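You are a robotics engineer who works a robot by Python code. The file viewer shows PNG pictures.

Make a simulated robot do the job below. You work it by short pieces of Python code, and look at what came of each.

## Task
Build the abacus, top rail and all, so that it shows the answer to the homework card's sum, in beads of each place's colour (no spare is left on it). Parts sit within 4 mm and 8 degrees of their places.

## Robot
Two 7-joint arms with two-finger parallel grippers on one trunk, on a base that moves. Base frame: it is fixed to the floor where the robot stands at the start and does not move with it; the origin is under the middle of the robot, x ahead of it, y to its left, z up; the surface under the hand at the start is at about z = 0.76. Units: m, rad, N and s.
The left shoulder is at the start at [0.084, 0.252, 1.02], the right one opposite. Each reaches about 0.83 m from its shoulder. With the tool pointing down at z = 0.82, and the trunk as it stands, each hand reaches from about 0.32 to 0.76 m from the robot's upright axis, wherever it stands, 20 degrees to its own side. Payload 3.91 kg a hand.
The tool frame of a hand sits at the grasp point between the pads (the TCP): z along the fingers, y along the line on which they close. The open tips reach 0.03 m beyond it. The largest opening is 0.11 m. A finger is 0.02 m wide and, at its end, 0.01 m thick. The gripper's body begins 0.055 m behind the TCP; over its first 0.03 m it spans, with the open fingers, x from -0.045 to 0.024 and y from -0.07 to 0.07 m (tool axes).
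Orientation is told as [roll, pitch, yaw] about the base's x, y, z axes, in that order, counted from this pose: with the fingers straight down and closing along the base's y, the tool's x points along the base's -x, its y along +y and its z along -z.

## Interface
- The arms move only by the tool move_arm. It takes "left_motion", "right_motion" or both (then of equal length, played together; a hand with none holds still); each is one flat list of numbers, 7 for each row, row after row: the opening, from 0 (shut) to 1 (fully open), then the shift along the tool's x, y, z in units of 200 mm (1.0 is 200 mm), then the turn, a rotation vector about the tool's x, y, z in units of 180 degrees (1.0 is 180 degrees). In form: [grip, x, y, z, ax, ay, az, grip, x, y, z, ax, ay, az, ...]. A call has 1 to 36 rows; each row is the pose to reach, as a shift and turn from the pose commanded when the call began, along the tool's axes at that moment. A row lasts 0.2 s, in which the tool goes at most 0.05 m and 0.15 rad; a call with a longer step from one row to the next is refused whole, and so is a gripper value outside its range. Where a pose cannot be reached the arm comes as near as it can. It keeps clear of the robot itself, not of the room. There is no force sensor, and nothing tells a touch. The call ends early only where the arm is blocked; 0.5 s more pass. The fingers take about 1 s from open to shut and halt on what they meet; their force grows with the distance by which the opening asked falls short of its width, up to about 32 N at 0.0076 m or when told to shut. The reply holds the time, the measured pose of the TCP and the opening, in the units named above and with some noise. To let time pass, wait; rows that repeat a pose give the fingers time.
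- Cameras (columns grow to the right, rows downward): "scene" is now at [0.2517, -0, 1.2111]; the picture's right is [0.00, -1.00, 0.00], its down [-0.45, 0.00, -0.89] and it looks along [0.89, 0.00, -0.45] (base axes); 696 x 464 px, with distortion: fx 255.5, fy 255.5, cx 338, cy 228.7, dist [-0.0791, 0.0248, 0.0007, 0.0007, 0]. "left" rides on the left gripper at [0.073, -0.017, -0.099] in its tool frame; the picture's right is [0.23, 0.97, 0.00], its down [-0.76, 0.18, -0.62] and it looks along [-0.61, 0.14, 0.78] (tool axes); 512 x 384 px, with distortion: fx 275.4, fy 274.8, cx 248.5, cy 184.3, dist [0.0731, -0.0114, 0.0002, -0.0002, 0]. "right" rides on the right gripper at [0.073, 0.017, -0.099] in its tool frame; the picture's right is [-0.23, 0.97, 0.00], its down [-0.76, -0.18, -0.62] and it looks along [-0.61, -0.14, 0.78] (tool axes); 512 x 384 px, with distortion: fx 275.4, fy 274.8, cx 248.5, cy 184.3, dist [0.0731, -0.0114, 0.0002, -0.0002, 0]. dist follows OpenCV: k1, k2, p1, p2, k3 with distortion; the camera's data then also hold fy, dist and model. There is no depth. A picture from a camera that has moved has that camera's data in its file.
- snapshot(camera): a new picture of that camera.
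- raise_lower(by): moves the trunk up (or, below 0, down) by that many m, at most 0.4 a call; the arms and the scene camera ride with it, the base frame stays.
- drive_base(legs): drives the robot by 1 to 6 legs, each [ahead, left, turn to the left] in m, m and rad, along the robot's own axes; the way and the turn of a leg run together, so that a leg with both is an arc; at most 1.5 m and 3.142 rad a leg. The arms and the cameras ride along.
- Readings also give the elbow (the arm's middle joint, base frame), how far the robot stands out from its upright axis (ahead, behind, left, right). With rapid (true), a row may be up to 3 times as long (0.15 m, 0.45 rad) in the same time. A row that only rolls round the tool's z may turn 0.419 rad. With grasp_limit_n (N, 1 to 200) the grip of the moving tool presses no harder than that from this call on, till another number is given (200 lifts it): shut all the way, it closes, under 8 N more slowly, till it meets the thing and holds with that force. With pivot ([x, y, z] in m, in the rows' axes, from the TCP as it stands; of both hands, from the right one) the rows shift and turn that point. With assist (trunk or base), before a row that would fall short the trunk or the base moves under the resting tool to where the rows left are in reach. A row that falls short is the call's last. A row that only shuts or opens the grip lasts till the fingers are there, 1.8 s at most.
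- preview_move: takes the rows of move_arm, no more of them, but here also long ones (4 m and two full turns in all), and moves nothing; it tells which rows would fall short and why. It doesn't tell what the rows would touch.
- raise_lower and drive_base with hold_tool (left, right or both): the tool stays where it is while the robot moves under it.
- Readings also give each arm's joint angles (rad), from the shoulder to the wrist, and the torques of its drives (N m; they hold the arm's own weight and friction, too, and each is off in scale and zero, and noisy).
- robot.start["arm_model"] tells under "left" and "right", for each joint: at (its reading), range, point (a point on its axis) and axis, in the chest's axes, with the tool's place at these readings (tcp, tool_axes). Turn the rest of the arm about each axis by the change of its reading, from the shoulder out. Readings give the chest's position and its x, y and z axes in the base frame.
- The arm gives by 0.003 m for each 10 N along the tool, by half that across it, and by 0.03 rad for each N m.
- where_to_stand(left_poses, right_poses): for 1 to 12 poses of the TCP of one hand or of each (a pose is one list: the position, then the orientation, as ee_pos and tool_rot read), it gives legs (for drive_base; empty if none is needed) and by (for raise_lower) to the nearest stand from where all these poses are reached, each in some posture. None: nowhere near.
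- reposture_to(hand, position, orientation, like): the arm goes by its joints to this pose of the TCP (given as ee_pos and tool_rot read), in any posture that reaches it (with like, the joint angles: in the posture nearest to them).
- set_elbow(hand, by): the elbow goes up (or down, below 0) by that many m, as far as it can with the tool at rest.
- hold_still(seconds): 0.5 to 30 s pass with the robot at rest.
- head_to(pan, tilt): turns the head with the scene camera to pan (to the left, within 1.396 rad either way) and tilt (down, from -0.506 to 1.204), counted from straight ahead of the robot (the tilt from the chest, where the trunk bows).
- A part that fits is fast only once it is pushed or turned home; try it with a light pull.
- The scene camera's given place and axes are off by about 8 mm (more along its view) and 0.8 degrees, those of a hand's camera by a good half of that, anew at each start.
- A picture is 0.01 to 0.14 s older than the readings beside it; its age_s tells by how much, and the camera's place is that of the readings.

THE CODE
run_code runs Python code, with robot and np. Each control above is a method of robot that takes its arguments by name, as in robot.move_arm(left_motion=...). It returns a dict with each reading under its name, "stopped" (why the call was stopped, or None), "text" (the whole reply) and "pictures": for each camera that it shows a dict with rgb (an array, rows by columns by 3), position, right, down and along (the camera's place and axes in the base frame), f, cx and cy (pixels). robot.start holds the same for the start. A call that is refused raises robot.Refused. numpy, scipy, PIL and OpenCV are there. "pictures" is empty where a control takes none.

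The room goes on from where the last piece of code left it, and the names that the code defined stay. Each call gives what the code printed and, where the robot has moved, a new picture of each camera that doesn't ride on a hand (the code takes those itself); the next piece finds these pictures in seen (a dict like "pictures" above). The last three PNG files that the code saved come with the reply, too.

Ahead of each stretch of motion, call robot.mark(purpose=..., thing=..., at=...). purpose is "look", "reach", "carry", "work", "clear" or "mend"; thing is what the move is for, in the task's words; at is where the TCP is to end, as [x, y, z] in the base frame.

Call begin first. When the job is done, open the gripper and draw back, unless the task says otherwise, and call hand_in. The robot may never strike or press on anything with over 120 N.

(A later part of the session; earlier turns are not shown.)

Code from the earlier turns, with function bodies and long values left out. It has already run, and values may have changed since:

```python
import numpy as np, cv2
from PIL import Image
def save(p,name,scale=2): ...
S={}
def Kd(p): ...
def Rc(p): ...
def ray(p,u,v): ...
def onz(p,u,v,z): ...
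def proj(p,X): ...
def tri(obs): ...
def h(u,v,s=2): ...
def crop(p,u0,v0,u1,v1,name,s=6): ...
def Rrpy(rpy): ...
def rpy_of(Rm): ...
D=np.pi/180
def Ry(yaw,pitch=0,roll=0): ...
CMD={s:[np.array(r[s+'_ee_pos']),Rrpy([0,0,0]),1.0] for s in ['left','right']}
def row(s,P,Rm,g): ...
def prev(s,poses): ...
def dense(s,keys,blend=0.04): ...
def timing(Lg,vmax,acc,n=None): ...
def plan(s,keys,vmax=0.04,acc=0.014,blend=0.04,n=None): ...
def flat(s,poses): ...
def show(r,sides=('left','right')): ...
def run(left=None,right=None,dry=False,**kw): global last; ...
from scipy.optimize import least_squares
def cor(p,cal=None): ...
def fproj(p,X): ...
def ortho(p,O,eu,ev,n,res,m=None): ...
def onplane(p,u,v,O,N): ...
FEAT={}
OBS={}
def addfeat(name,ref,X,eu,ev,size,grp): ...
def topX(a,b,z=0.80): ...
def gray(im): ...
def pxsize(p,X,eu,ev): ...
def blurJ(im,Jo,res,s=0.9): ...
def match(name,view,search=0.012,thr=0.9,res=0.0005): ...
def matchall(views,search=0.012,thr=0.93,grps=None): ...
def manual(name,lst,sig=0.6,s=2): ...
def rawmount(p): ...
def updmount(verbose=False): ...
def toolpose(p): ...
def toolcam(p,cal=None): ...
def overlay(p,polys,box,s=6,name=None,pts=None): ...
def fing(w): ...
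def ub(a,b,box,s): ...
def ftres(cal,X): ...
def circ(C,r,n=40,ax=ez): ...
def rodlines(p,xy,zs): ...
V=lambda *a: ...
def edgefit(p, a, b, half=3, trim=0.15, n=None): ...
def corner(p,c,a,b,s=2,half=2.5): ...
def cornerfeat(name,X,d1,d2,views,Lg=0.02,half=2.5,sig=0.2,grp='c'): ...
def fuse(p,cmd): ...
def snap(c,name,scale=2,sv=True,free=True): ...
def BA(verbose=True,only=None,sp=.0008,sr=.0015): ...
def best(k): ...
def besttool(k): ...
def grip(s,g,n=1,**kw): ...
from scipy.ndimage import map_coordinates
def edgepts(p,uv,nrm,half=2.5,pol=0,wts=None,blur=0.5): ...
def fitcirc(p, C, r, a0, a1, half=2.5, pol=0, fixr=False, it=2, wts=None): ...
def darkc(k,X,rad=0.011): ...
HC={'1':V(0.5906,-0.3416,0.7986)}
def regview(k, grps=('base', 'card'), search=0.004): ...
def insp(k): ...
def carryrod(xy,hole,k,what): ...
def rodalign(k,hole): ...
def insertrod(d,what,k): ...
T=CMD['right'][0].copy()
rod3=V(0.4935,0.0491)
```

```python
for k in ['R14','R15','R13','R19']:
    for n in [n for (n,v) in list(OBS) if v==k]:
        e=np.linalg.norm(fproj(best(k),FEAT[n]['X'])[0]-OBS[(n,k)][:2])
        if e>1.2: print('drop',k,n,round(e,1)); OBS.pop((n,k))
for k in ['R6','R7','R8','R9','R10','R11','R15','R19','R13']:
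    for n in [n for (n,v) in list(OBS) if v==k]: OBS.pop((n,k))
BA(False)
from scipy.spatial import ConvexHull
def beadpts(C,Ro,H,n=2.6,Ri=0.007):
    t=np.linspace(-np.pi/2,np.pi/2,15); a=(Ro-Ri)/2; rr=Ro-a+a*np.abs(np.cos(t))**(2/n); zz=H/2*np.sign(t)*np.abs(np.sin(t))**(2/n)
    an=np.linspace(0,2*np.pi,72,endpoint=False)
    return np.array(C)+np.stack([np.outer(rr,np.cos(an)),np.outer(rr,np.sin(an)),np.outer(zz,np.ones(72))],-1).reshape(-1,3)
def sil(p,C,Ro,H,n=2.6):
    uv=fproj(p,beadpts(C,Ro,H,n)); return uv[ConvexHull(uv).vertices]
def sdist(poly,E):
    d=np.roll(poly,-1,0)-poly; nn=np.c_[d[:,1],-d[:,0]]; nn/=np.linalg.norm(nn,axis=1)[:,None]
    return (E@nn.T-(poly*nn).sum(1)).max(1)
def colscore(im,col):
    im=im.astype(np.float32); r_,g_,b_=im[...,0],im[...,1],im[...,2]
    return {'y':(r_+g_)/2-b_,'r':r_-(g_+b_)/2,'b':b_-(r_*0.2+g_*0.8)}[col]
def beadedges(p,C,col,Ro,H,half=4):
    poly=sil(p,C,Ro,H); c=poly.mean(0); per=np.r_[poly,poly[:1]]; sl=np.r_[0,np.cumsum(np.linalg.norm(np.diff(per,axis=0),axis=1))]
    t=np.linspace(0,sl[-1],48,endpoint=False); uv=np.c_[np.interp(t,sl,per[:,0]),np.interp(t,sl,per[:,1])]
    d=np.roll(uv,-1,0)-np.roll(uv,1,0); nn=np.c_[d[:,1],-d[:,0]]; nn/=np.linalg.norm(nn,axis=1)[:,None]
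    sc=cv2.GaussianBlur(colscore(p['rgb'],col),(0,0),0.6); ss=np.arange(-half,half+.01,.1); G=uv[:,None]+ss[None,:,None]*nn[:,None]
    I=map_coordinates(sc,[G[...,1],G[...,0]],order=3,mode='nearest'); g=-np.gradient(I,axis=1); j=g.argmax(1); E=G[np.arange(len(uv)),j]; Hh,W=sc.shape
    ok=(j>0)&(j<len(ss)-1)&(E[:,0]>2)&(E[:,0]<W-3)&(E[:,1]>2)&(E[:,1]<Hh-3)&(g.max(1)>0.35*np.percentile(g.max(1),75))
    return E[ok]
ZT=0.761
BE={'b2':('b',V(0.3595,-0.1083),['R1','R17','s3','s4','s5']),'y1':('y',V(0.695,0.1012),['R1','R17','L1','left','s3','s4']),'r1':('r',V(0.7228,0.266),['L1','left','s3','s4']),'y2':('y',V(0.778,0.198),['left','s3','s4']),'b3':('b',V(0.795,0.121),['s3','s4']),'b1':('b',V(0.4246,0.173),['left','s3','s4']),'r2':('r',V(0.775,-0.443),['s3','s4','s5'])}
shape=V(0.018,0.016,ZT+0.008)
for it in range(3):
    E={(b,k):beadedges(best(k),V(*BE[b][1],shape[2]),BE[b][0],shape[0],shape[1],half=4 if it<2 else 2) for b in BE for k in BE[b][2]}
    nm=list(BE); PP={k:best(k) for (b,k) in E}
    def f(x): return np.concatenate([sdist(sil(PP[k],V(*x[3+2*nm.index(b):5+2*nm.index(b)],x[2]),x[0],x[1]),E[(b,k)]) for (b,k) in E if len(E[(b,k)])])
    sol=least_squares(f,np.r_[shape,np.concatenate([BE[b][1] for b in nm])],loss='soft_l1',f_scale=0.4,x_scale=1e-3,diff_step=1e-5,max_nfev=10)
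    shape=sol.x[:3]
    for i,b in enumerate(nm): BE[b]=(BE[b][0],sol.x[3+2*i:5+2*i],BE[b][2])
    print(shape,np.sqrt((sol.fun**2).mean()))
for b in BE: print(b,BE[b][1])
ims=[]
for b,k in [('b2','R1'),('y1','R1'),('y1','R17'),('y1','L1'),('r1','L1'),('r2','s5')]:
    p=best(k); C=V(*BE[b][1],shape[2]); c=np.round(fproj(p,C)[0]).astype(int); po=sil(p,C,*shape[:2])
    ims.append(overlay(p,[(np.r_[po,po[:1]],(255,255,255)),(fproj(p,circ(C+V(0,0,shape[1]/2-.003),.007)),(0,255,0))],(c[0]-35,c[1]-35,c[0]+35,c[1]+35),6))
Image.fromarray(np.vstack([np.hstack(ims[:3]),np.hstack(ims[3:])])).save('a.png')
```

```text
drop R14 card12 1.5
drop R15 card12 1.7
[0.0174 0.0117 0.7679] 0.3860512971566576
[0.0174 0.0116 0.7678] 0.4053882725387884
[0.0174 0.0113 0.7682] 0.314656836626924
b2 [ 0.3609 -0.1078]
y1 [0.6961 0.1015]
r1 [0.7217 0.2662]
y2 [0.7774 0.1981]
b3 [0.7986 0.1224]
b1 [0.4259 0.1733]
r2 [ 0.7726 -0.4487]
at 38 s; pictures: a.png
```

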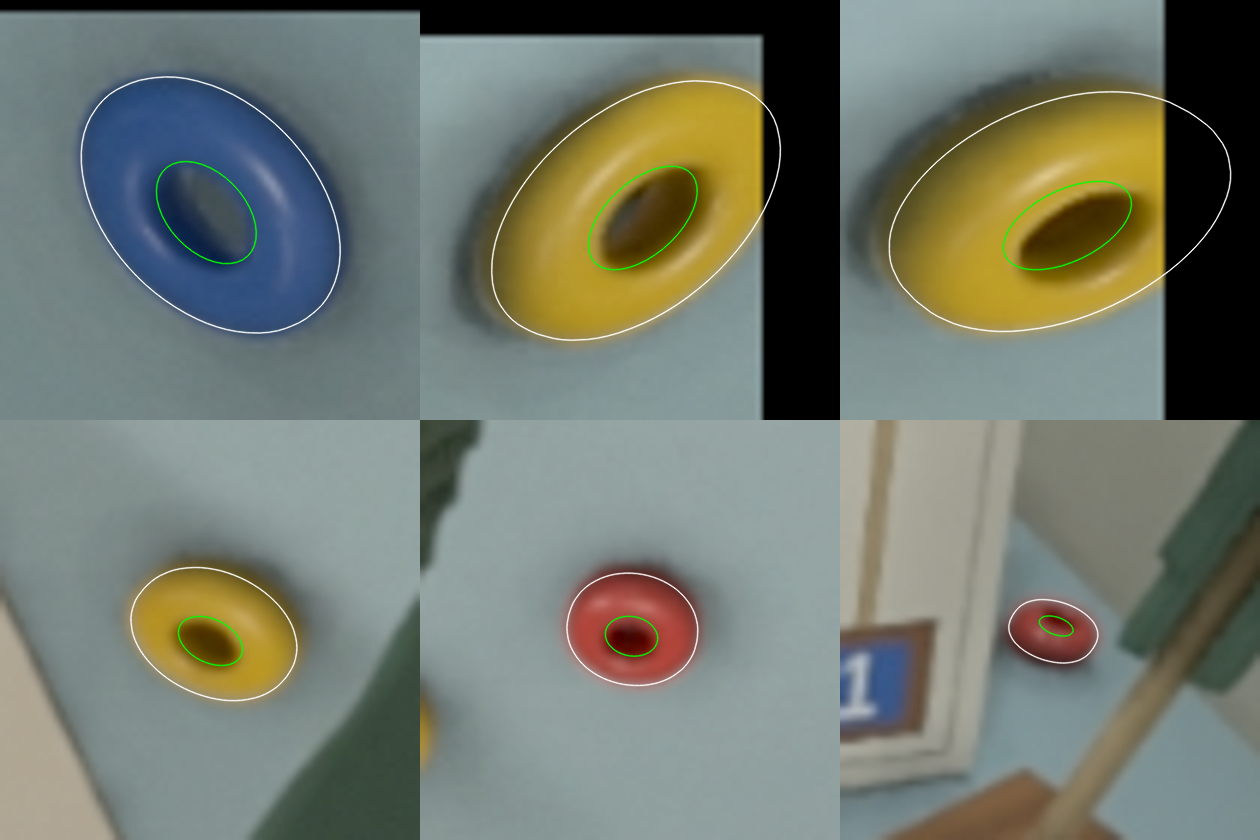

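```python
def wts(l=None,r=None):
    a={}
    if l: a['left_poses']=[[float(x) for x in q] for q in l]
    if r: a['right_poses']=[[float(x) for x in q] for q in r]
    try: return robot.where_to_stand(**a)['text'].replace('\n',' ')
    except Exception as e: return 'ERR '+str(e)
for x in [0.8,0.9,1.0,1.1,1.2,1.4]:
    print(x,wts(l=[[x,0.2,0.80,0,0,0]]))
for P in [[0.773,-0.449,0.795,0,0,0.2],[0.773,-0.449,0.795,0,-0.5,0.2],[0.773,-0.449,0.795,0,0,-1.37]]:
    print(P,wts(r=[P]))
for P in [[0.85,0.025,0.795,0,0,0.2],[0.777,0.198,0.795,0,0,0]]:
    print(P,wts(l=[P]),'|',wts(r=[P]))
print(wts(l=[[0.722,0.266,0.795,0,0,0],[0.777,0.198,0.795,0,0,0],[0.696,0.10,0.795,0,0,0],[0.551,-0.272,0.95,0,0,-1.0],[0.551,-0.272,0.87,0,0,-1.0]]))
print(wts(r=[[0.722,0.266,0.795,0,0,0],[0.777,0.198,0.795,0,0,0],[0.696,0.10,0.795,0,0,0],[0.551,-0.272,0.95,0,0,-0.8],[0.551,-0.272,0.87,0,0,-0.8]]))
s4=best('s4')
for n,u,v in [('near-left',250,808),('near-right',1322,559),('far-left',372,275),('right edge',1015,258),('far',620,241)]: print(n,onz(s4,*h(u,v),ZT))
for n,u,v in [('foot R a',965,680),('foot R b',1035,822),('foot L',545,790),('footL2',505,798),('brace',928,695)]: print(n,onz(s4,*h(u,v),0.02))
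```

```text
0.8 legs: [[0.225, -0.075, 0.0]] by: 0.0
0.9 legs: [[0.3, -0.15, 0.0], [0.0, 0.0, -0.262]] by: 0.1
1.0 legs: [[0.3, -0.15, 0.0], [0.0, 0.0, -0.262]] by: 0.1
1.1 legs: None by: None
1.2 legs: None by: None
1.4 legs: None by: None
[0.773, -0.449, 0.795, 0, 0, 0.2] legs: [[0.225, -0.075, 0.0]] by: 0.0
[0.773, -0.449, 0.795, 0, -0.5, 0.2] legs: [[0.15, -0.075, 0.0]] by: 0.0
[0.773, -0.449, 0.795, 0, 0, -1.37] legs: [[0.225, -0.075, 0.0]] by: 0.0
[0.85, 0.025, 0.795, 0, 0, 0.2] legs: [[0.15, -0.075, 0.0], [0.0, 0.0, -0.524]] by: 0.0 | legs: [[0.075, 0.0, 0.0], [0.0, 0.0, 1.047]] by: 0.0
[0.777, 0.198, 0.795, 0, 0, 0] legs: [[0.225, -0.075, 0.0]] by: 0.0 | legs: [[0.075, 0.0, 0.0], [0.0, 0.0, 1.047]] by: 0.0
legs: [[0.225, -0.15, 0.0]] by: 0.0
legs: [[0.075, 0.0, 0.0], [0.0, 0.0, 1.047]] by: 0.0
near-left [0.2245 0.2875 0.761 ]
near-right [ 0.4031 -0.5722  0.761 ]
far-left [0.8225 0.4145 0.761 ]
right edge [ 0.8595 -0.4781  0.761 ]
far [0.8916 0.0787 0.761 ]
foot R a [ 0.4565 -0.6173  0.02  ]
foot R b [ 0.1994 -0.6732  0.02  ]
foot L [0.261  0.2546 0.02  ]
footL2 [0.2462 0.3299 0.02  ]
brace [ 0.4285 -0.5281  0.02  ]
at 38 s; pictures: scene
```

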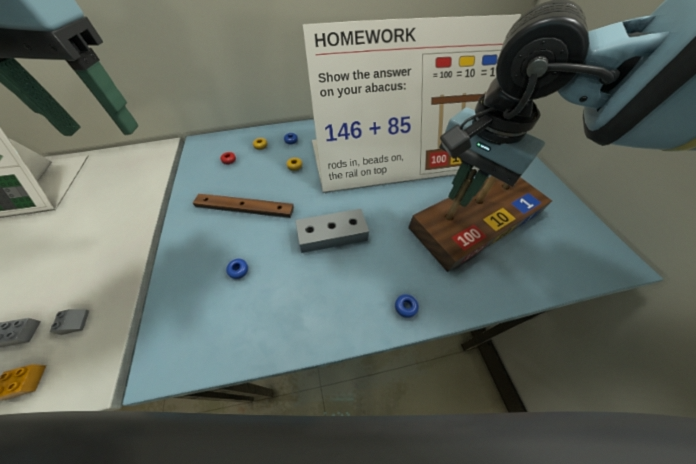

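```python
T=CMD['right'][0].copy(); T[2]=0.876
robot.mark(purpose="clear",thing="third rod",at=[T[0],T[1],0.96])
r=run(right=[(T,Ry(-45),0),(T,Ry(-45),0.3)])
p=snap('right','R20',sv=False)
b2=BE['b2'][1]
robot.mark(purpose="reach",thing="blue bead",at=[*b2,0.7935])
r=run(right=plan('right',[(V(T[0],T[1],0.97),Ry(-45),0.32),(V(0.40,-0.13,0.95),Ry(-45),0.52),(V(*b2,0.88),Ry(-45),0.52),(V(*b2,0.825),Ry(-45),0.52)],blend=[0.025,0.05,0.03]))
p=snap('right','R21'); snap('scene','s8',sv=False); crop(S['s8'],400,110,570,280,'a.png',6)
```

```text
t 39.0 stopped None
right [ 0.5139 -0.2029  0.8758] err mm [ 1.1 -0.5 -0.2] rot [ -0.11  -0.29 -44.98] w 0.0331 q [2.354, 0.759, -1.66, 1.85, -1.442, 1.571, -1.272] tq [17.03, -0.7, 7.52, -0.94, -0.03, -0.1, -0.01]
right joints allow a turn about the tool's z of: [4.363, -1.745] | trunk travel left (down, up): [-0.28, 0.235] | robot x, y, heading: [0.0025, 0.0006, 0.003] | chest position: [0.0686, 0.0004, 1.0297]
t 42.1 stopped None
right [ 0.3619 -0.1083  0.825 ] err mm [ 1.  -0.5  0. ] rot [ -0.06   0.17 -45.03] w 0.0567 q [2.339, 0.593, -1.747, 2.313, -1.527, 1.417, -0.649] tq [14.6, 0.6, 6.15, -0.11, -0.07, -0.06, 0.04]
right joints allow a turn about the tool's z of: [3.665, -2.269] | trunk travel left (down, up): [-0.28, 0.235] | robot x, y, heading: [0.0025, 0.0006, 0.003] | chest position: [0.0686, 0.0004, 1.0297]
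at 42 s; pictures: scene, R21.png, a.png
```

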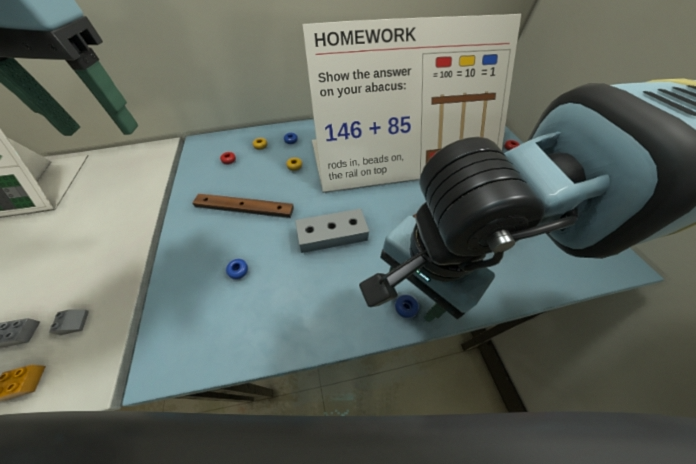

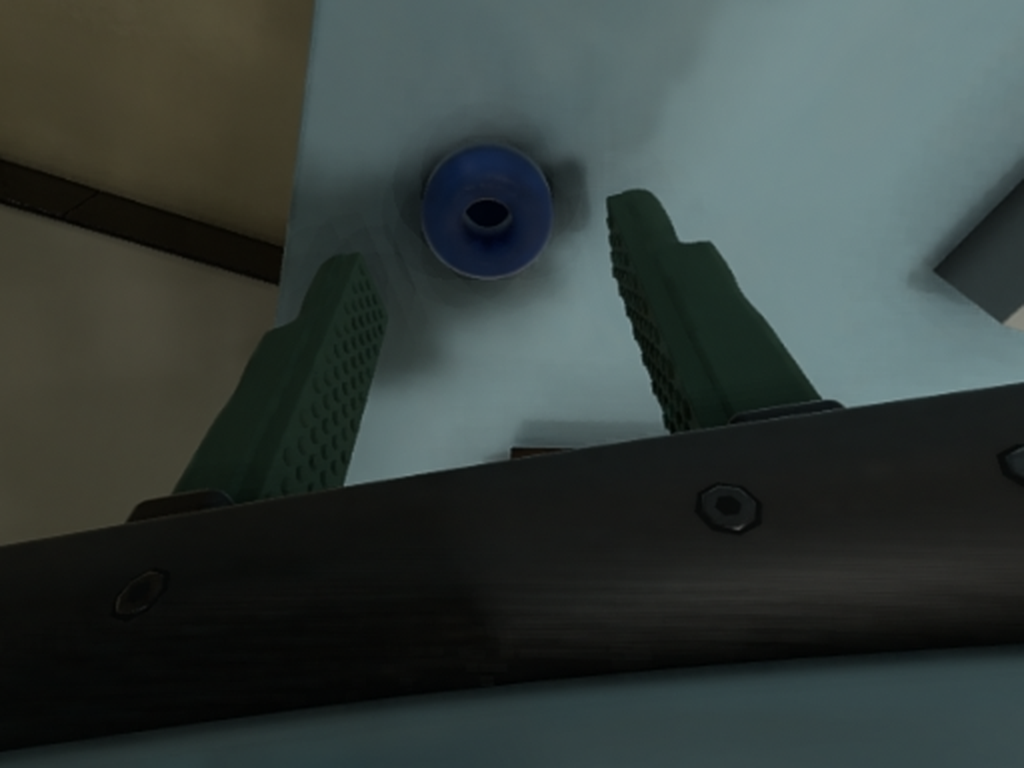

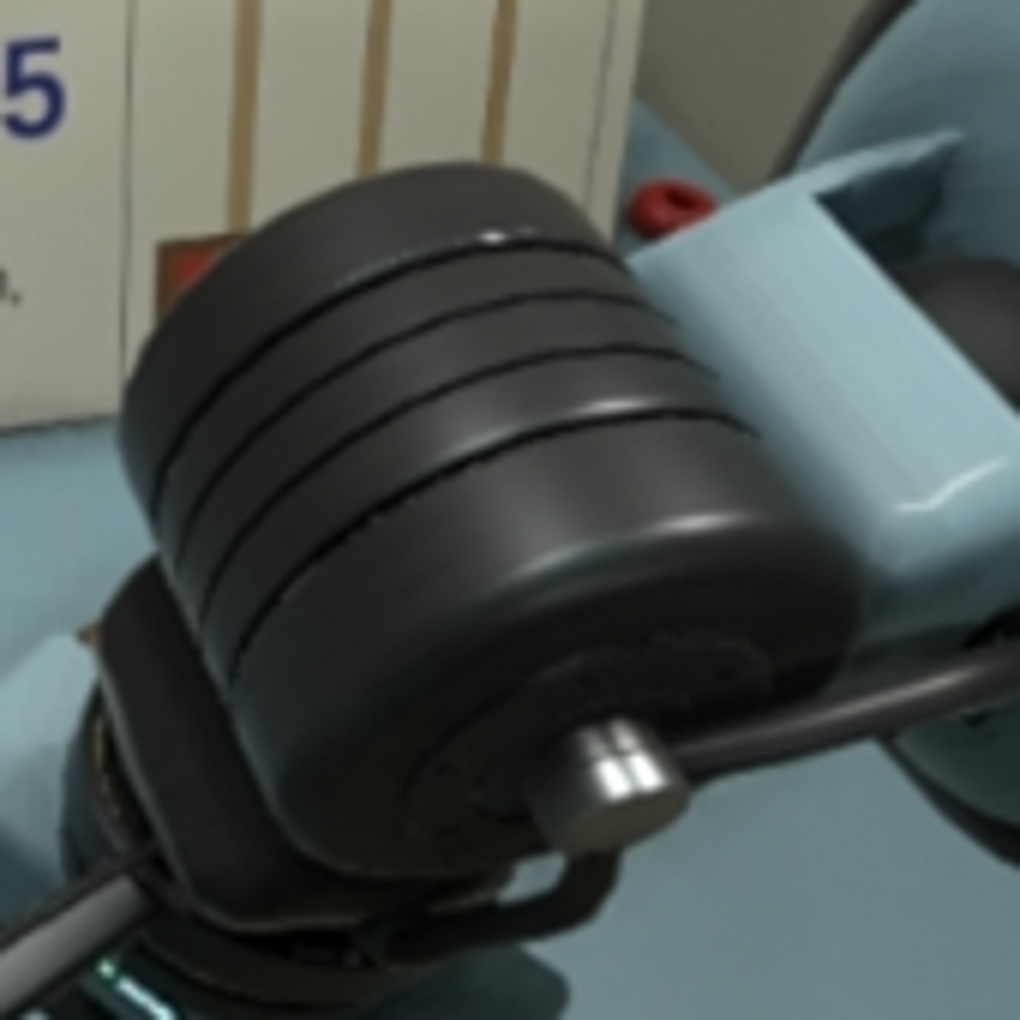

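```python
p=best('R21'); P,Q=besttool('R21'); print(P)
def beadedges2(p,C,Ro,H,half=3,n=2.6):
    poly=sil(p,C,Ro,H,n); per=np.r_[poly,poly[:1]]; sl=np.r_[0,np.cumsum(np.linalg.norm(np.diff(per,axis=0),axis=1))]
    t=np.linspace(0,sl[-1],64,endpoint=False); uv=np.c_[np.interp(t,sl,per[:,0]),np.interp(t,sl,per[:,1])]
    d=np.roll(uv,-1,0)-np.roll(uv,1,0); nn=np.c_[d[:,1],-d[:,0]]; nn/=np.linalg.norm(nn,axis=1)[:,None]
    q=dict(p); im=p['rgb'].astype(np.float32)+6; q['rgb']=im/im.sum(2,keepdims=True)*255
    return edgepts(q,uv,nn,half)[0]
def fitbead(p,C,Ro=0.018,H=0.015,free=False,half=5,mask=None):
    C=np.array(C,float)
    for it in range(3):
        E=beadedges2(p,C,Ro,H,half if it==0 else 2.5)
        if mask is not None: E=E[mask(E)]
        if free:
            sol=least_squares(lambda x:sdist(sil(p,V(x[0],x[1],C[2]),x[2],x[3]),E),np.r_[C[:2],Ro,H],loss='soft_l1',f_scale=.3,x_scale=1e-3,diff_step=1e-5); Ro,H=sol.x[2:]
        else: sol=least_squares(lambda x:sdist(sil(p,V(x[0],x[1],C[2]),Ro,H),E),C[:2],loss='soft_l1',f_scale=.3,x_scale=1e-3,diff_step=1e-5)
        C[:2]=sol.x[:2]
    return C,Ro,H,np.median(np.abs(sol.fun)),E
C,Ro,H,rms,E=fitbead(p,V(*b2,0.769),free=True); print(C,Ro,H,rms,Q.T@(C-P))
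po=sil(p,C,Ro,H)
overlay(p,[(np.r_[po,po[:1]],(255,255,255)),(fproj(p,circ(C+V(0,0,H/2-.002),.007)),(0,255,0)),(fproj(p,circ(C-V(0,0,H/2-.002),.007)),(255,0,0))],(195,55,295,155),9,'a.png',pts=[(e,(255,255,0)) for e in E])
print('stand foot',onz(p,*h(933,270),0.761),onz(p,*h(933,270),0.765),'stA',FEAT['stA']['X'])
print('base foot',onz(p,*h(512,448),0.761),onz(best('R2'),*h(135,353),0.761),onz(best('R13'),*h(140,415),0.761),FEAT['baseA']['X'])
print(tri([(best('R2'),*h(135,353)),(best('R1'),*h(243,255)),(best('right'),*h(506,131)),(best('s4'),*h(893,543)),(p,*h(512,448))]))
```

```text
[ 0.3618 -0.1083  0.8243]
[ 0.3601 -0.1072  0.769 ] 0.017431583146018816 0.012026666199363054 0.10513269959917082 [ 0.0019 -0.0004  0.0553]
stand foot [ 0.4868 -0.0552  0.761 ] [ 0.4827 -0.0551  0.765 ] stA [ 0.4893 -0.056   0.7869]
base foot [ 0.4214 -0.1891  0.761 ] [ 0.4229 -0.1888  0.761 ] [ 0.4213 -0.191   0.761 ] [ 0.4218 -0.1901  0.7985]
(array([ 0.4227, -0.1903,  0.7596]), [array([0.2, 0.2]), array([-0.1, -0.3]), array([0.1, 0.2]), array([0.2, 0.3]), array([0.5, 0.2])])
at 42 s; pictures: a.png
```

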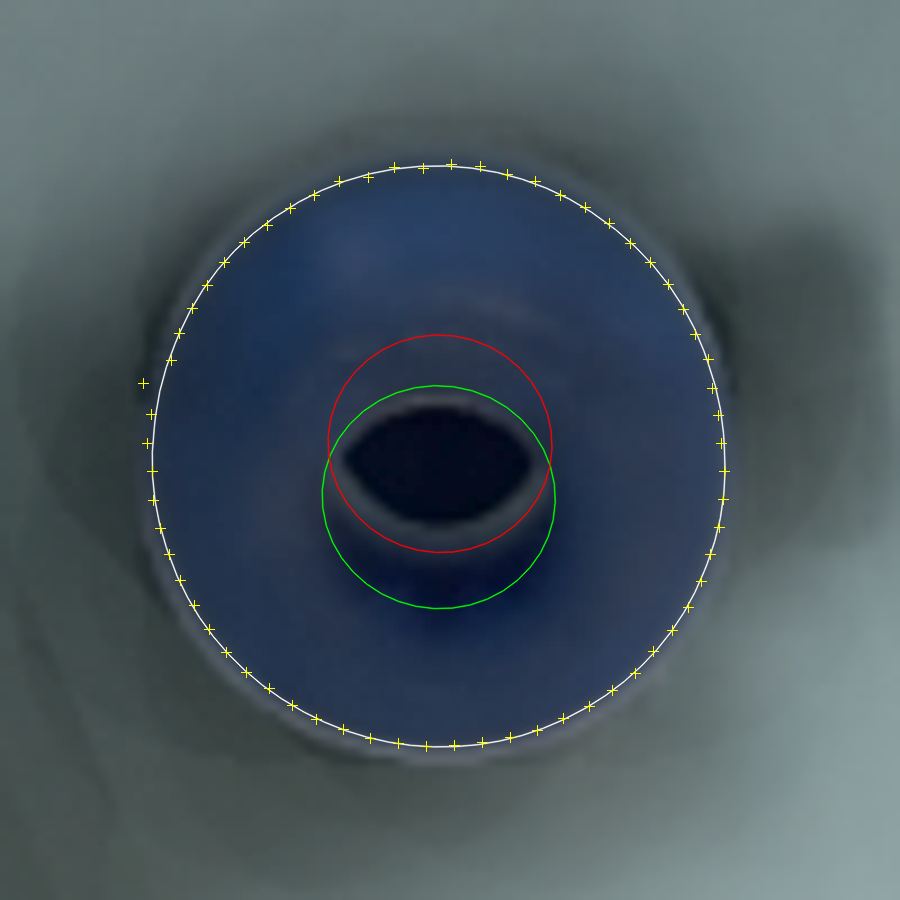

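```python
ZT=0.7597
T=V(0.3604,-0.1077,0.7925)
robot.mark(purpose="reach",thing="blue bead",at=T.tolist())
r=run(right=plan('right',[(T,Ry(-45),0.48)],vmax=0.02,acc=0.008))
p=snap('right','R22',sv=False)
H1=V(HC['1'][0]+0.0008,HC['1'][1],0.955)
robot.mark(purpose="carry",thing="blue bead",at=H1.tolist())
r=grip('right',0.0,grasp_limit_n=15)
p=snap('right','R23',sv=False)
Image.fromarray(np.hstack([overlay(S[k],[],(150,60,340,230),4) for k in ['R22','R23']])).save('a.png')
```

```text
t 43.4 stopped None
right [ 0.3611 -0.1071  0.7914] err mm [ 0.7  0.6 -1.1] rot [ -0.06   0.17 -45.03] w 0.0541 q [2.271, 0.581, -1.798, 2.309, -1.628, 1.389, -0.63] tq [14.66, -0.29, 6.04, 0.47, -0.01, -0.07, -0.01]
right joints allow a turn about the tool's z of: [3.665, -2.269] | trunk travel left (down, up): [-0.28, 0.235] | robot x, y, heading: [0.0025, 0.0006, 0.003] | chest position: [0.0686, 0.0005, 1.0297]
t 45.1 stopped None
right [ 0.361  -0.1071  0.7914] err mm [ 0.6  0.6 -1.1] rot [ -0.06   0.17 -45.03] w 0.0351 q [2.271, 0.581, -1.798, 2.309, -1.63, 1.389, -0.63] tq [14.62, -0.89, 5.76, 0.03, 0.03, -0.02, -0.03]
right joints allow a turn about the tool's z of: [3.665, -2.269] | trunk travel left (down, up): [-0.28, 0.235] | robot x, y, heading: [0.0025, 0.0006, 0.003] | chest position: [0.0686, 0.0004, 1.0297]
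at 45 s; pictures: scene, a.png
```

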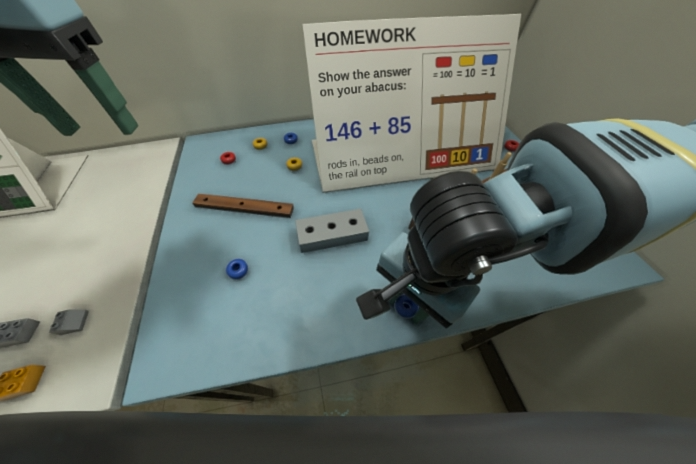

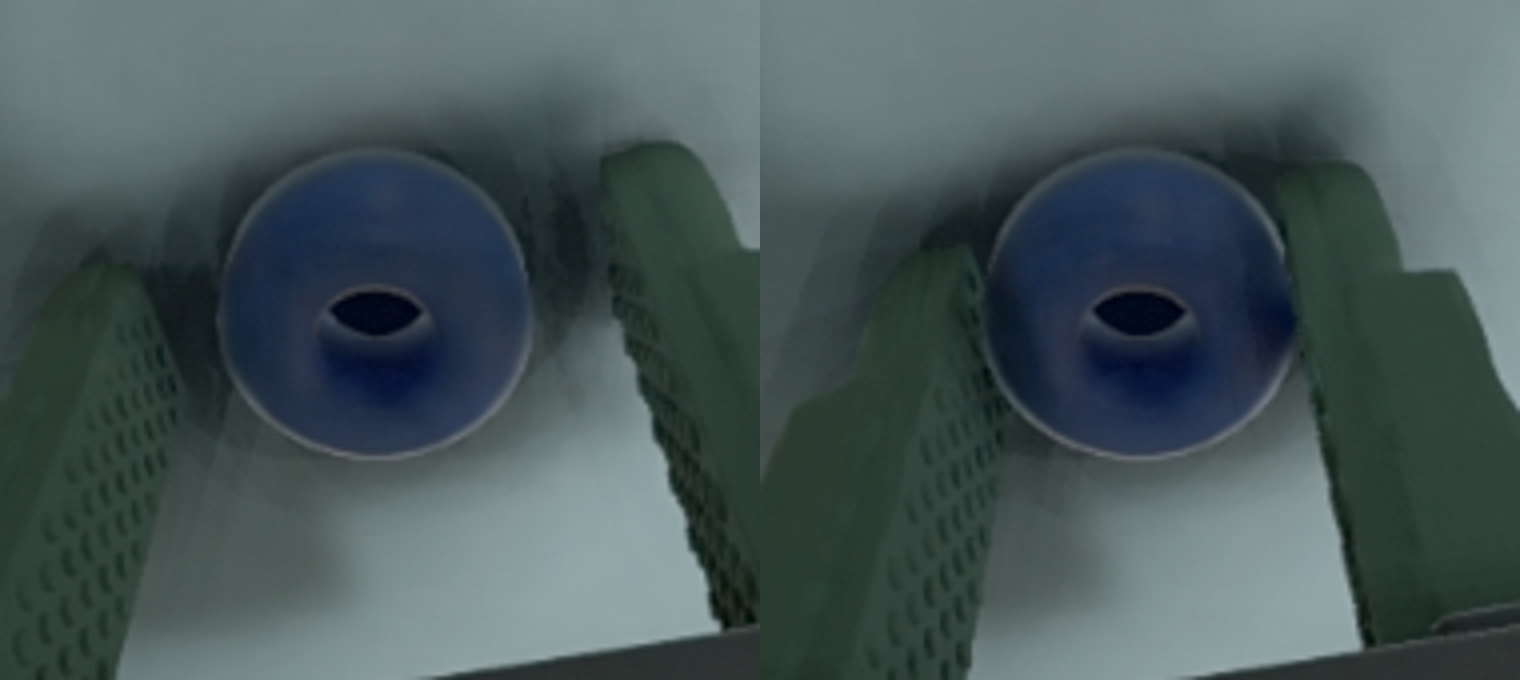

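```python
H1=V(HC['1'][0]+0.0005,HC['1'][1],0.985)
robot.mark(purpose="carry",thing="blue bead",at=H1.tolist())
P0=CMD['right'][0]
r=run(right=plan('right',[(V(P0[0],P0[1],0.88),Ry(-45),0),(V(0.44,-0.19,0.99),Ry(-45),0),(H1,Ry(-45),0)],blend=[0.04,0.06]))
p=snap('right','R24'); snap('scene','s9',sv=False); crop(S['s9'],400,110,570,280,'a.png',6)
regview('R24'); p=best('R24'); P,Q=besttool('R24')
C,Ro,H,rms,E=fitbead(p,P+Q@V(0,0,.0245),Ro=.0176,H=.0125); print(C,rms,Q.T@(C-P)); po=sil(p,C,Ro,H)
zs=[(.9095,.0025),(.8915,.006),(.7986,.0078)]
overlay(p,[(np.r_[po,po[:1]],(255,255,255))]+rodlines(p,HC['1'],zs),(190,10,300,190),6,'b.png');
```

```text
t 48.6 stopped None
right [ 0.5907 -0.3428  0.9843] err mm [-0.4 -1.2 -0.7] rot [ -0.06   0.17 -45.03] w 0.0351 q [2.498, 0.81, -1.62, 1.346, -1.393, 1.801, -1.805] tq [19.49, -3.76, 6.84, -1.55, -0.05, 0.11, -0.05]
right joints allow a turn about the tool's z of: [4.887, -1.222] | trunk travel left (down, up): [-0.28, 0.235] | robot x, y, heading: [0.0025, 0.0006, 0.003] | chest position: [0.0675, 0.0005, 1.031]
R24 n 4 off [ 0.1 -0.2  1.5] [-0.01  0.    0.1 ] rms 2.46
[ 0.5916 -0.3432  0.9583] 0.35775007825502314 [-0.0005 -0.0003  0.0245]
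at 49 s; pictures: scene, R24.png, a.png, b.png
```

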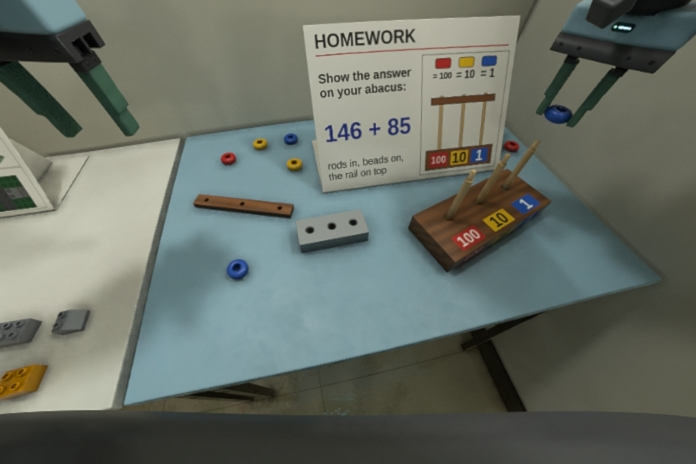

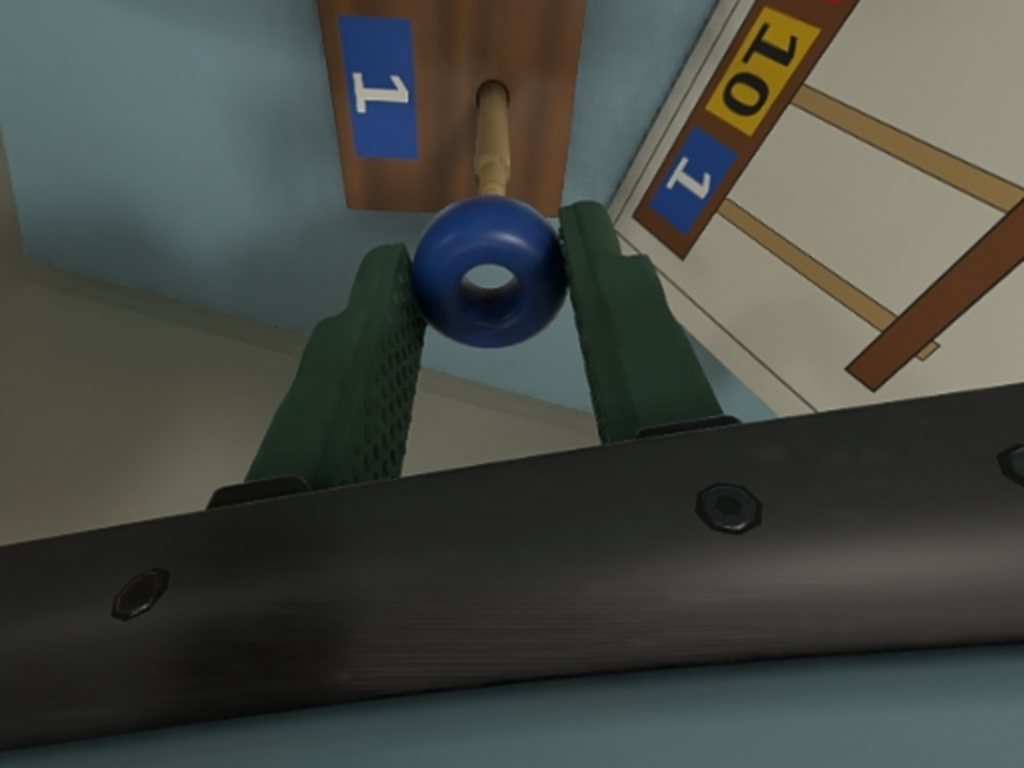

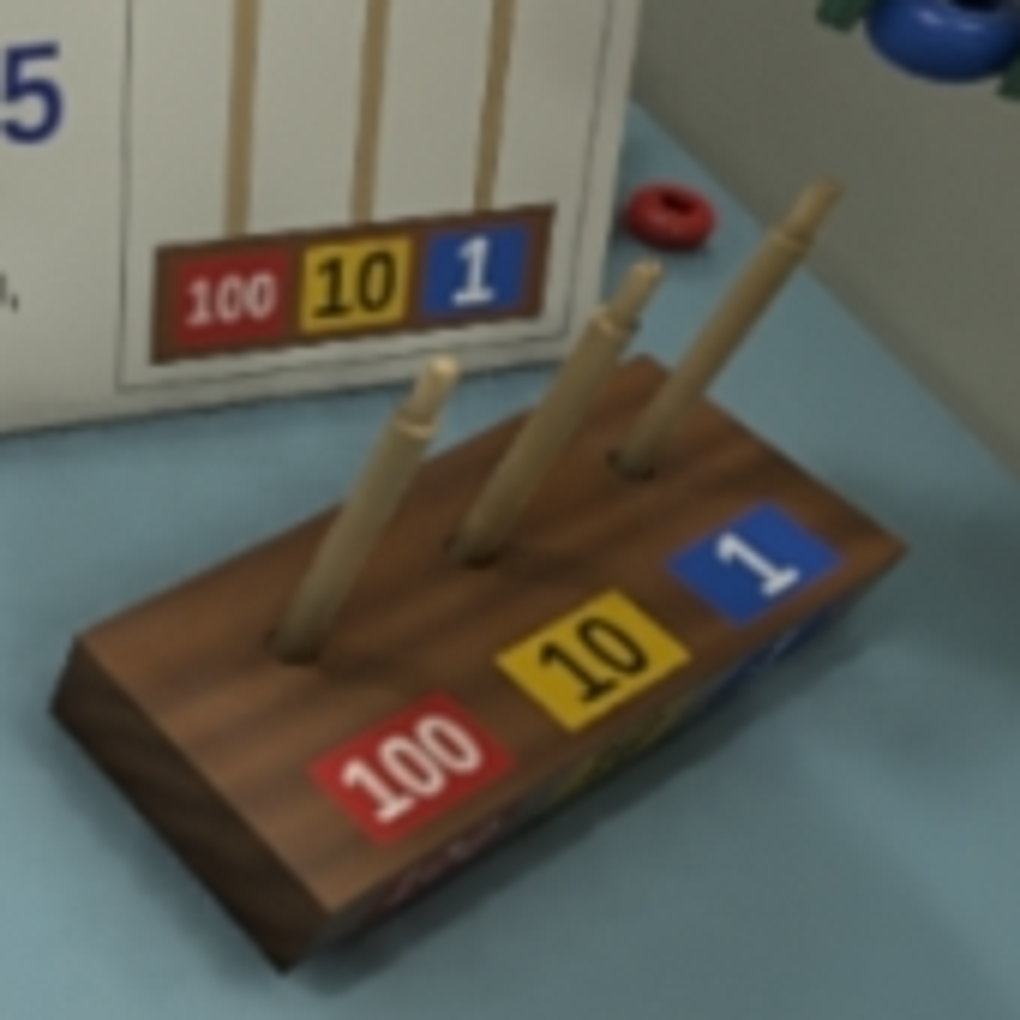

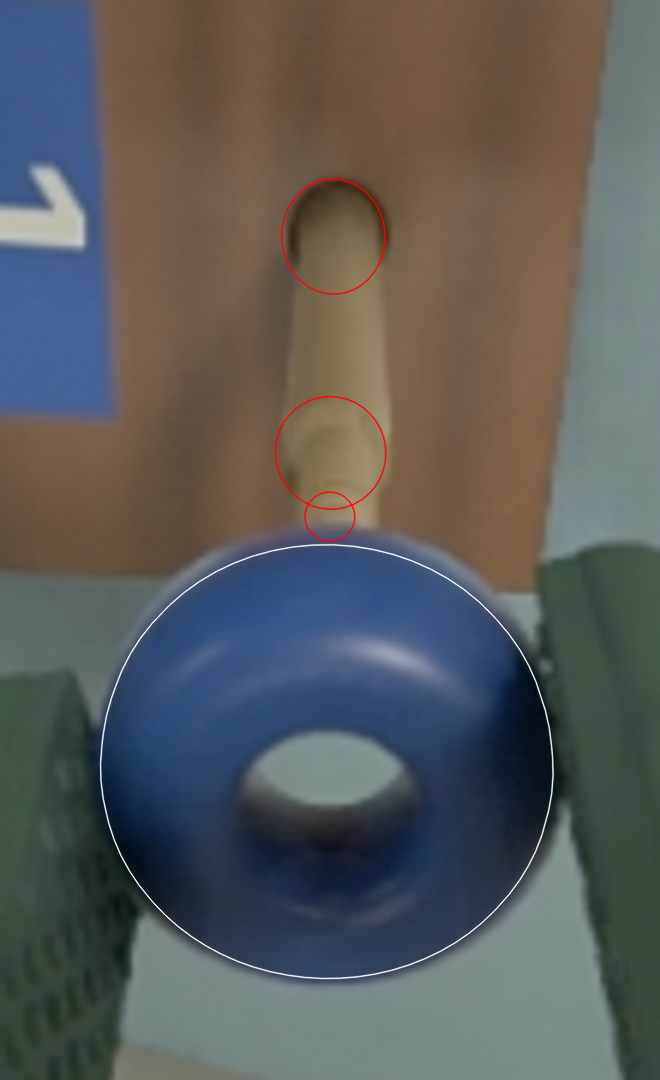

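```python
P0=CMD['right'][0]; T=V(P0[0]+0.0001,P0[1]+0.0009,0.864)
robot.mark(purpose="carry",thing="blue bead",at=T.tolist())
r=run(right=plan('right',[(V(T[0],T[1],0.96),Ry(-45),0),(T,Ry(-45),0)],vmax=0.016,acc=0.008))
p=snap('right','R25'); snap('scene','s10',sv=False); crop(S['s10'],430,70,600,240,'a.png',6)
```

```text
t 51.0 stopped None
right [ 0.5922 -0.341   0.8626] err mm [ 1.  -0.3 -1.4] rot [ -0.06   0.17 -45.03] w 0.0351 q [2.29, 0.869, -1.649, 1.461, -1.497, 1.59, -1.765] tq [18.26, -0.4, 6.94, -0.61, -0.11, -0.14, 0.01]
right joints allow a turn about the tool's z of: [4.712, -1.222] | trunk travel left (down, up): [-0.28, 0.235] | robot x, y, heading: [0.0025, 0.0006, 0.003] | chest position: [0.0676, 0.0005, 1.031]
at 51 s; pictures: scene, R25.png, a.png
```

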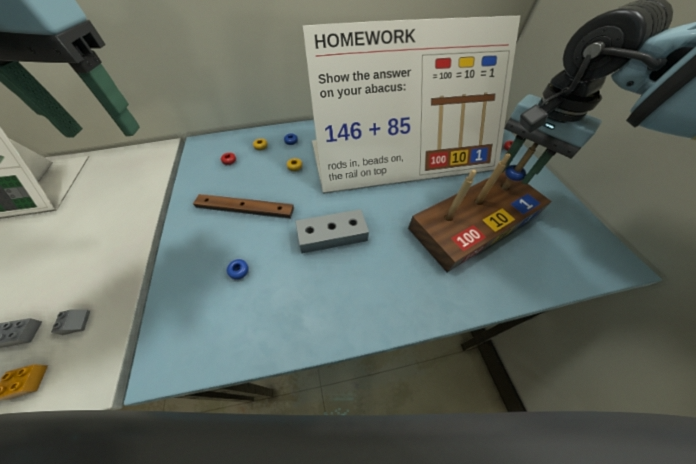

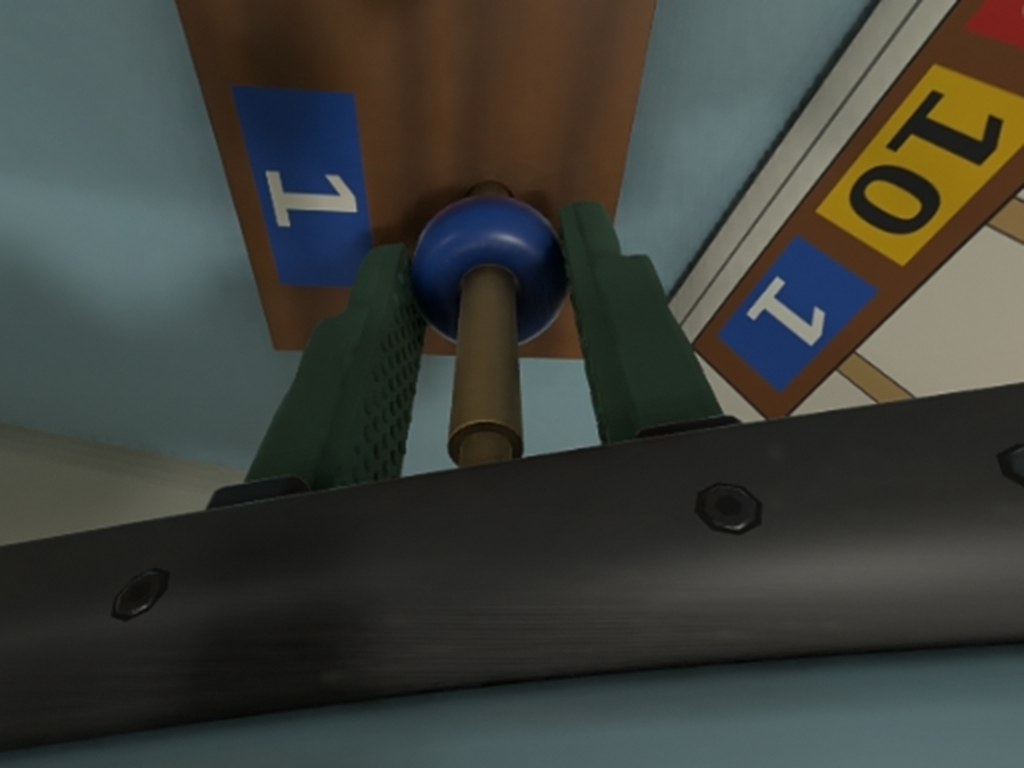

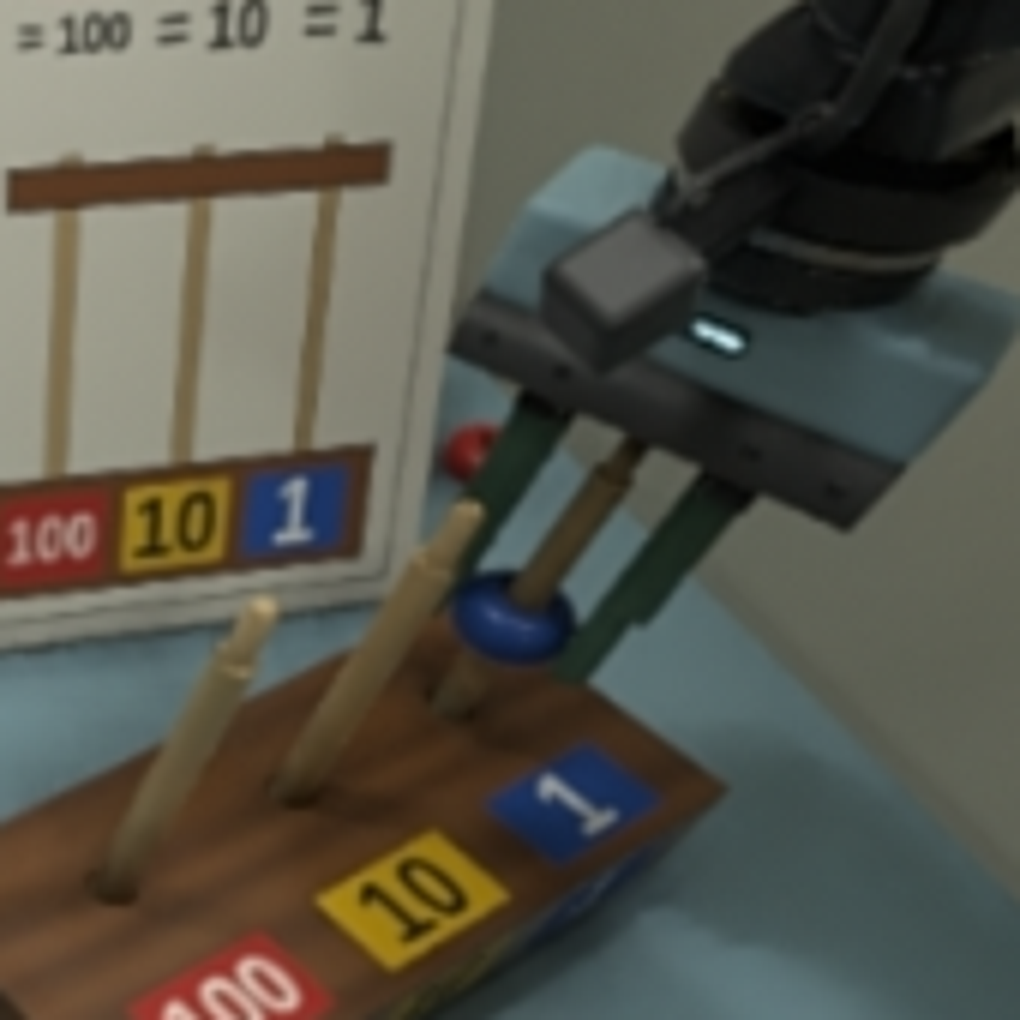

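```python
O_t=V(0.2245,0.2875,0); 
s4=best('s4'); s5=best('s5'); s1=best('scene'); s3=best('s3')
nl=onz(s4,*h(250,808),ZT); nr=onz(s4,*h(1322,559),ZT); fl=onz(s4,*h(372,275),ZT); print(nl,nr,fl, onz(best('R24'),*h(25,260),ZT),onz(best('R14'),*h(13,433),ZT))
ta=(fl-nl)/np.linalg.norm(fl-nl); tb=(nl-nr)/np.linalg.norm(nl-nr); print(np.degrees(np.arctan2(ta[1],ta[0])),np.degrees(np.arctan2(-tb[0],tb[1])))
th=11.8*D; ta=V(np.cos(th),np.sin(th),0); tb=V(-np.sin(th),np.cos(th),0); O_t=V(nl[0],nl[1],0)
def TT(X): X=np.array(X,float); return np.stack([(X-O_t)@ta,(X-O_t)@tb,X[...,2]],-1)
def TI(a,b,z): return O_t+a*ta+b*tb+V(0,0,z)
print('near right',TT(nr),'far left',TT(fl))
print('skirting floor line',[TT(onz(best('R21'),*h(u,v),0)) for u,v in [(0,160),(283,247)]],[TT(onz(s4,*h(u,v),0)) for u,v in [(955,698),(1015,822)]])
print('R1',[TT(onz(best('R1'),*h(u,v),0)) for u,v in [(0,138),(52,153)]])
o,w=ray(best('R21'),*h(0,203)); o=TT(o); w=V(w@ta,w@tb,w[2]); print('skirt top',[ (o+w*(z-o[2])/w[2]) for z in (0.06,0.08,0.1)])
for p_,u,v in [(s1,1075,0),(s1,975,375),(s3,1088,0),(s3,990,290)]:
    o,w=ray(p_,*h(u,v)); o=TT(o); w=V(w@ta,w@tb,w[2]); print('corner',[(a,round((o+w*(a-o[0])/w[0])[1],3)) for a in (0.61,0.63,0.65)])
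print('right edge',[TT(onz(best('R24'),*h(u,v),ZT)) for u,v in [(25,260),(300,335),(590,412)]], [TT(onz(best('R24'),*h(u,v),ZT)) for u,v in [(300,355),(590,432)]])
print('far edge',[TT(onz(best('L1'),*h(u,v),ZT)) for u,v in [(300,472),(548,477),(800,484),(800,495)]])
good=[n for n in FEAT if FEAT[n]['grp']=='card' and sum(1 for (a,v) in OBS if a==n and S[v]['cam']!='scene')>=1]
Pc=np.array([FEAT[n]['X'] for n in good]); Cc=Pc.mean(0); Nn=np.linalg.svd(Pc-Cc)[2][2]; Nn*=np.sign(Nn[0]); print(len(good),'card n',Nn,Cc,np.round((Pc-Cc)@Nn*1e3,1))
s2=best('scene2'); s9=best('s9')
CARD={n:onplane(p_,*h(u,v),Cc,Nn) for n,p_,u,v in [('TL',s1,619,398),('TR',s1,969,377),('BL',s4,646,385),('BR',s4,996,339)]}
for n in CARD: print(n,CARD[n],TT(CARD[n]))
print('floor plate',[TT(onz(best('L1'),*h(u,v),ZT+.002)) for u,v in [(158,393),(45,160),(35,391),(45,382)]])
y3=onz(best('L1'),*h(103,446),0.767); print('y3',y3,TT(y3))
for b in BE: print(b,TT(V(*BE[b][1],.767)))
for k in HC: print(k,TT(HC[k]))
print('robot',TT(V(0,0,0)),TT(V(.225,-.15,0)),TT(V(.225,-.075,0)),TT(V(.3,-.15,0)),TT(V(.15,-.075,0)))
```

```text
[0.2245 0.2884 0.7597] [ 0.4037 -0.574   0.7597] [0.8244 0.4158 0.7597] [ 0.4064 -0.5773  0.7597] [ 0.4059 -0.5776  0.7597]
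11.986996681709023 11.737732436611559
near right [-0.001  -0.8809  0.7597] far left [0.6133 0.002  0.7597]
skirting floor line [array([-0.5853, -0.913 ,  0.    ]), array([-0.1674, -0.9096,  0.    ])] [array([ 0.0151, -0.9054,  0.    ]), array([-0.2153, -0.9096,  0.    ])]
R1 [array([-0.5286, -0.9141,  0.    ]), array([-0.4502, -0.9105,  0.    ])]
skirt top [array([-0.5565, -0.9498,  0.06  ]), array([-0.5428, -0.9359,  0.08  ]), array([-0.529, -0.922,  0.1  ])]
corner [(0.61, np.float64(-0.909)), (0.63, np.float64(-0.928)), (0.65, np.float64(-0.948))]
corner [(0.61, np.float64(-0.898)), (0.63, np.float64(-0.917)), (0.65, np.float64(-0.936))]
corner [(0.61, np.float64(-0.912)), (0.63, np.float64(-0.931)), (0.65, np.float64(-0.951))]
corner [(0.61, np.float64(-0.908)), (0.63, np.float64(-0.927)), (0.65, np.float64(-0.946))]
right edge [array([ 0.001 , -0.8846,  0.7597]), array([ 0.1595, -0.8851,  0.7597]), array([ 0.3798, -0.8831,  0.7597])] [array([ 0.1618, -0.9026,  0.7597]), array([ 0.3894, -0.9029,  0.7597])]
far edge [array([ 0.6152, -0.2371,  0.7597]), array([0.6174, 0.0031, 0.7597]), array([0.618 , 0.2463, 0.7597]), array([0.6345, 0.2521, 0.7597])]
16 card n [ 0.8532  0.1635 -0.4953] [ 0.6656 -0.1179  0.8128] [ 0.4  0.5  0.9 -0.4 -0.1 -0.1  0.1 -0.8 -0.3 -0.8 -0.1  1.2  0.5  0.2
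  0.  -1. ]
TL [0.7549 0.058  1.0248] [ 0.472  -0.3341  1.0248]
TR [ 0.8332 -0.3529  1.0239] [ 0.4646 -0.7523  1.0239]
BL [0.6083 0.0314 0.7634] [ 0.3231 -0.3301  0.7634]
BR [ 0.6868 -0.382   0.7621] [ 0.3154 -0.7508  0.7621]
floor plate [array([ 0.5137, -0.3321,  0.7617]), array([ 0.3236, -0.3287,  0.7617]), array([ 0.5135, -0.4272,  0.7617]), array([ 0.5035, -0.415 ,  0.7617])]
y3 [0.8665 0.0176 0.767 ] [ 0.573  -0.3964  0.767 ]
b2 [ 0.0525 -0.4157  0.767 ]
y1 [ 0.4234 -0.2795  0.767 ]
r1 [ 0.4821 -0.1235  0.767 ]
y2 [ 0.5227 -0.2015  0.767 ]
b3 [ 0.528  -0.2799  0.767 ]
b1 [ 0.1736 -0.1539  0.767 ]
r2 [ 0.3858 -0.8337  0.767 ]
1 [ 0.2295 -0.6916  0.7986]
10 [ 0.2055 -0.6153  0.7986]
100 [ 0.181  -0.5392  0.7986]
robot [-0.2788 -0.2364  0.    ] [-0.0892 -0.4293  0.    ] [-0.0738 -0.3559  0.    ] [-0.0158 -0.4446  0.    ] [-0.1473 -0.3405  0.    ]
at 51 s; pictures: none, as the robot has not moved
```

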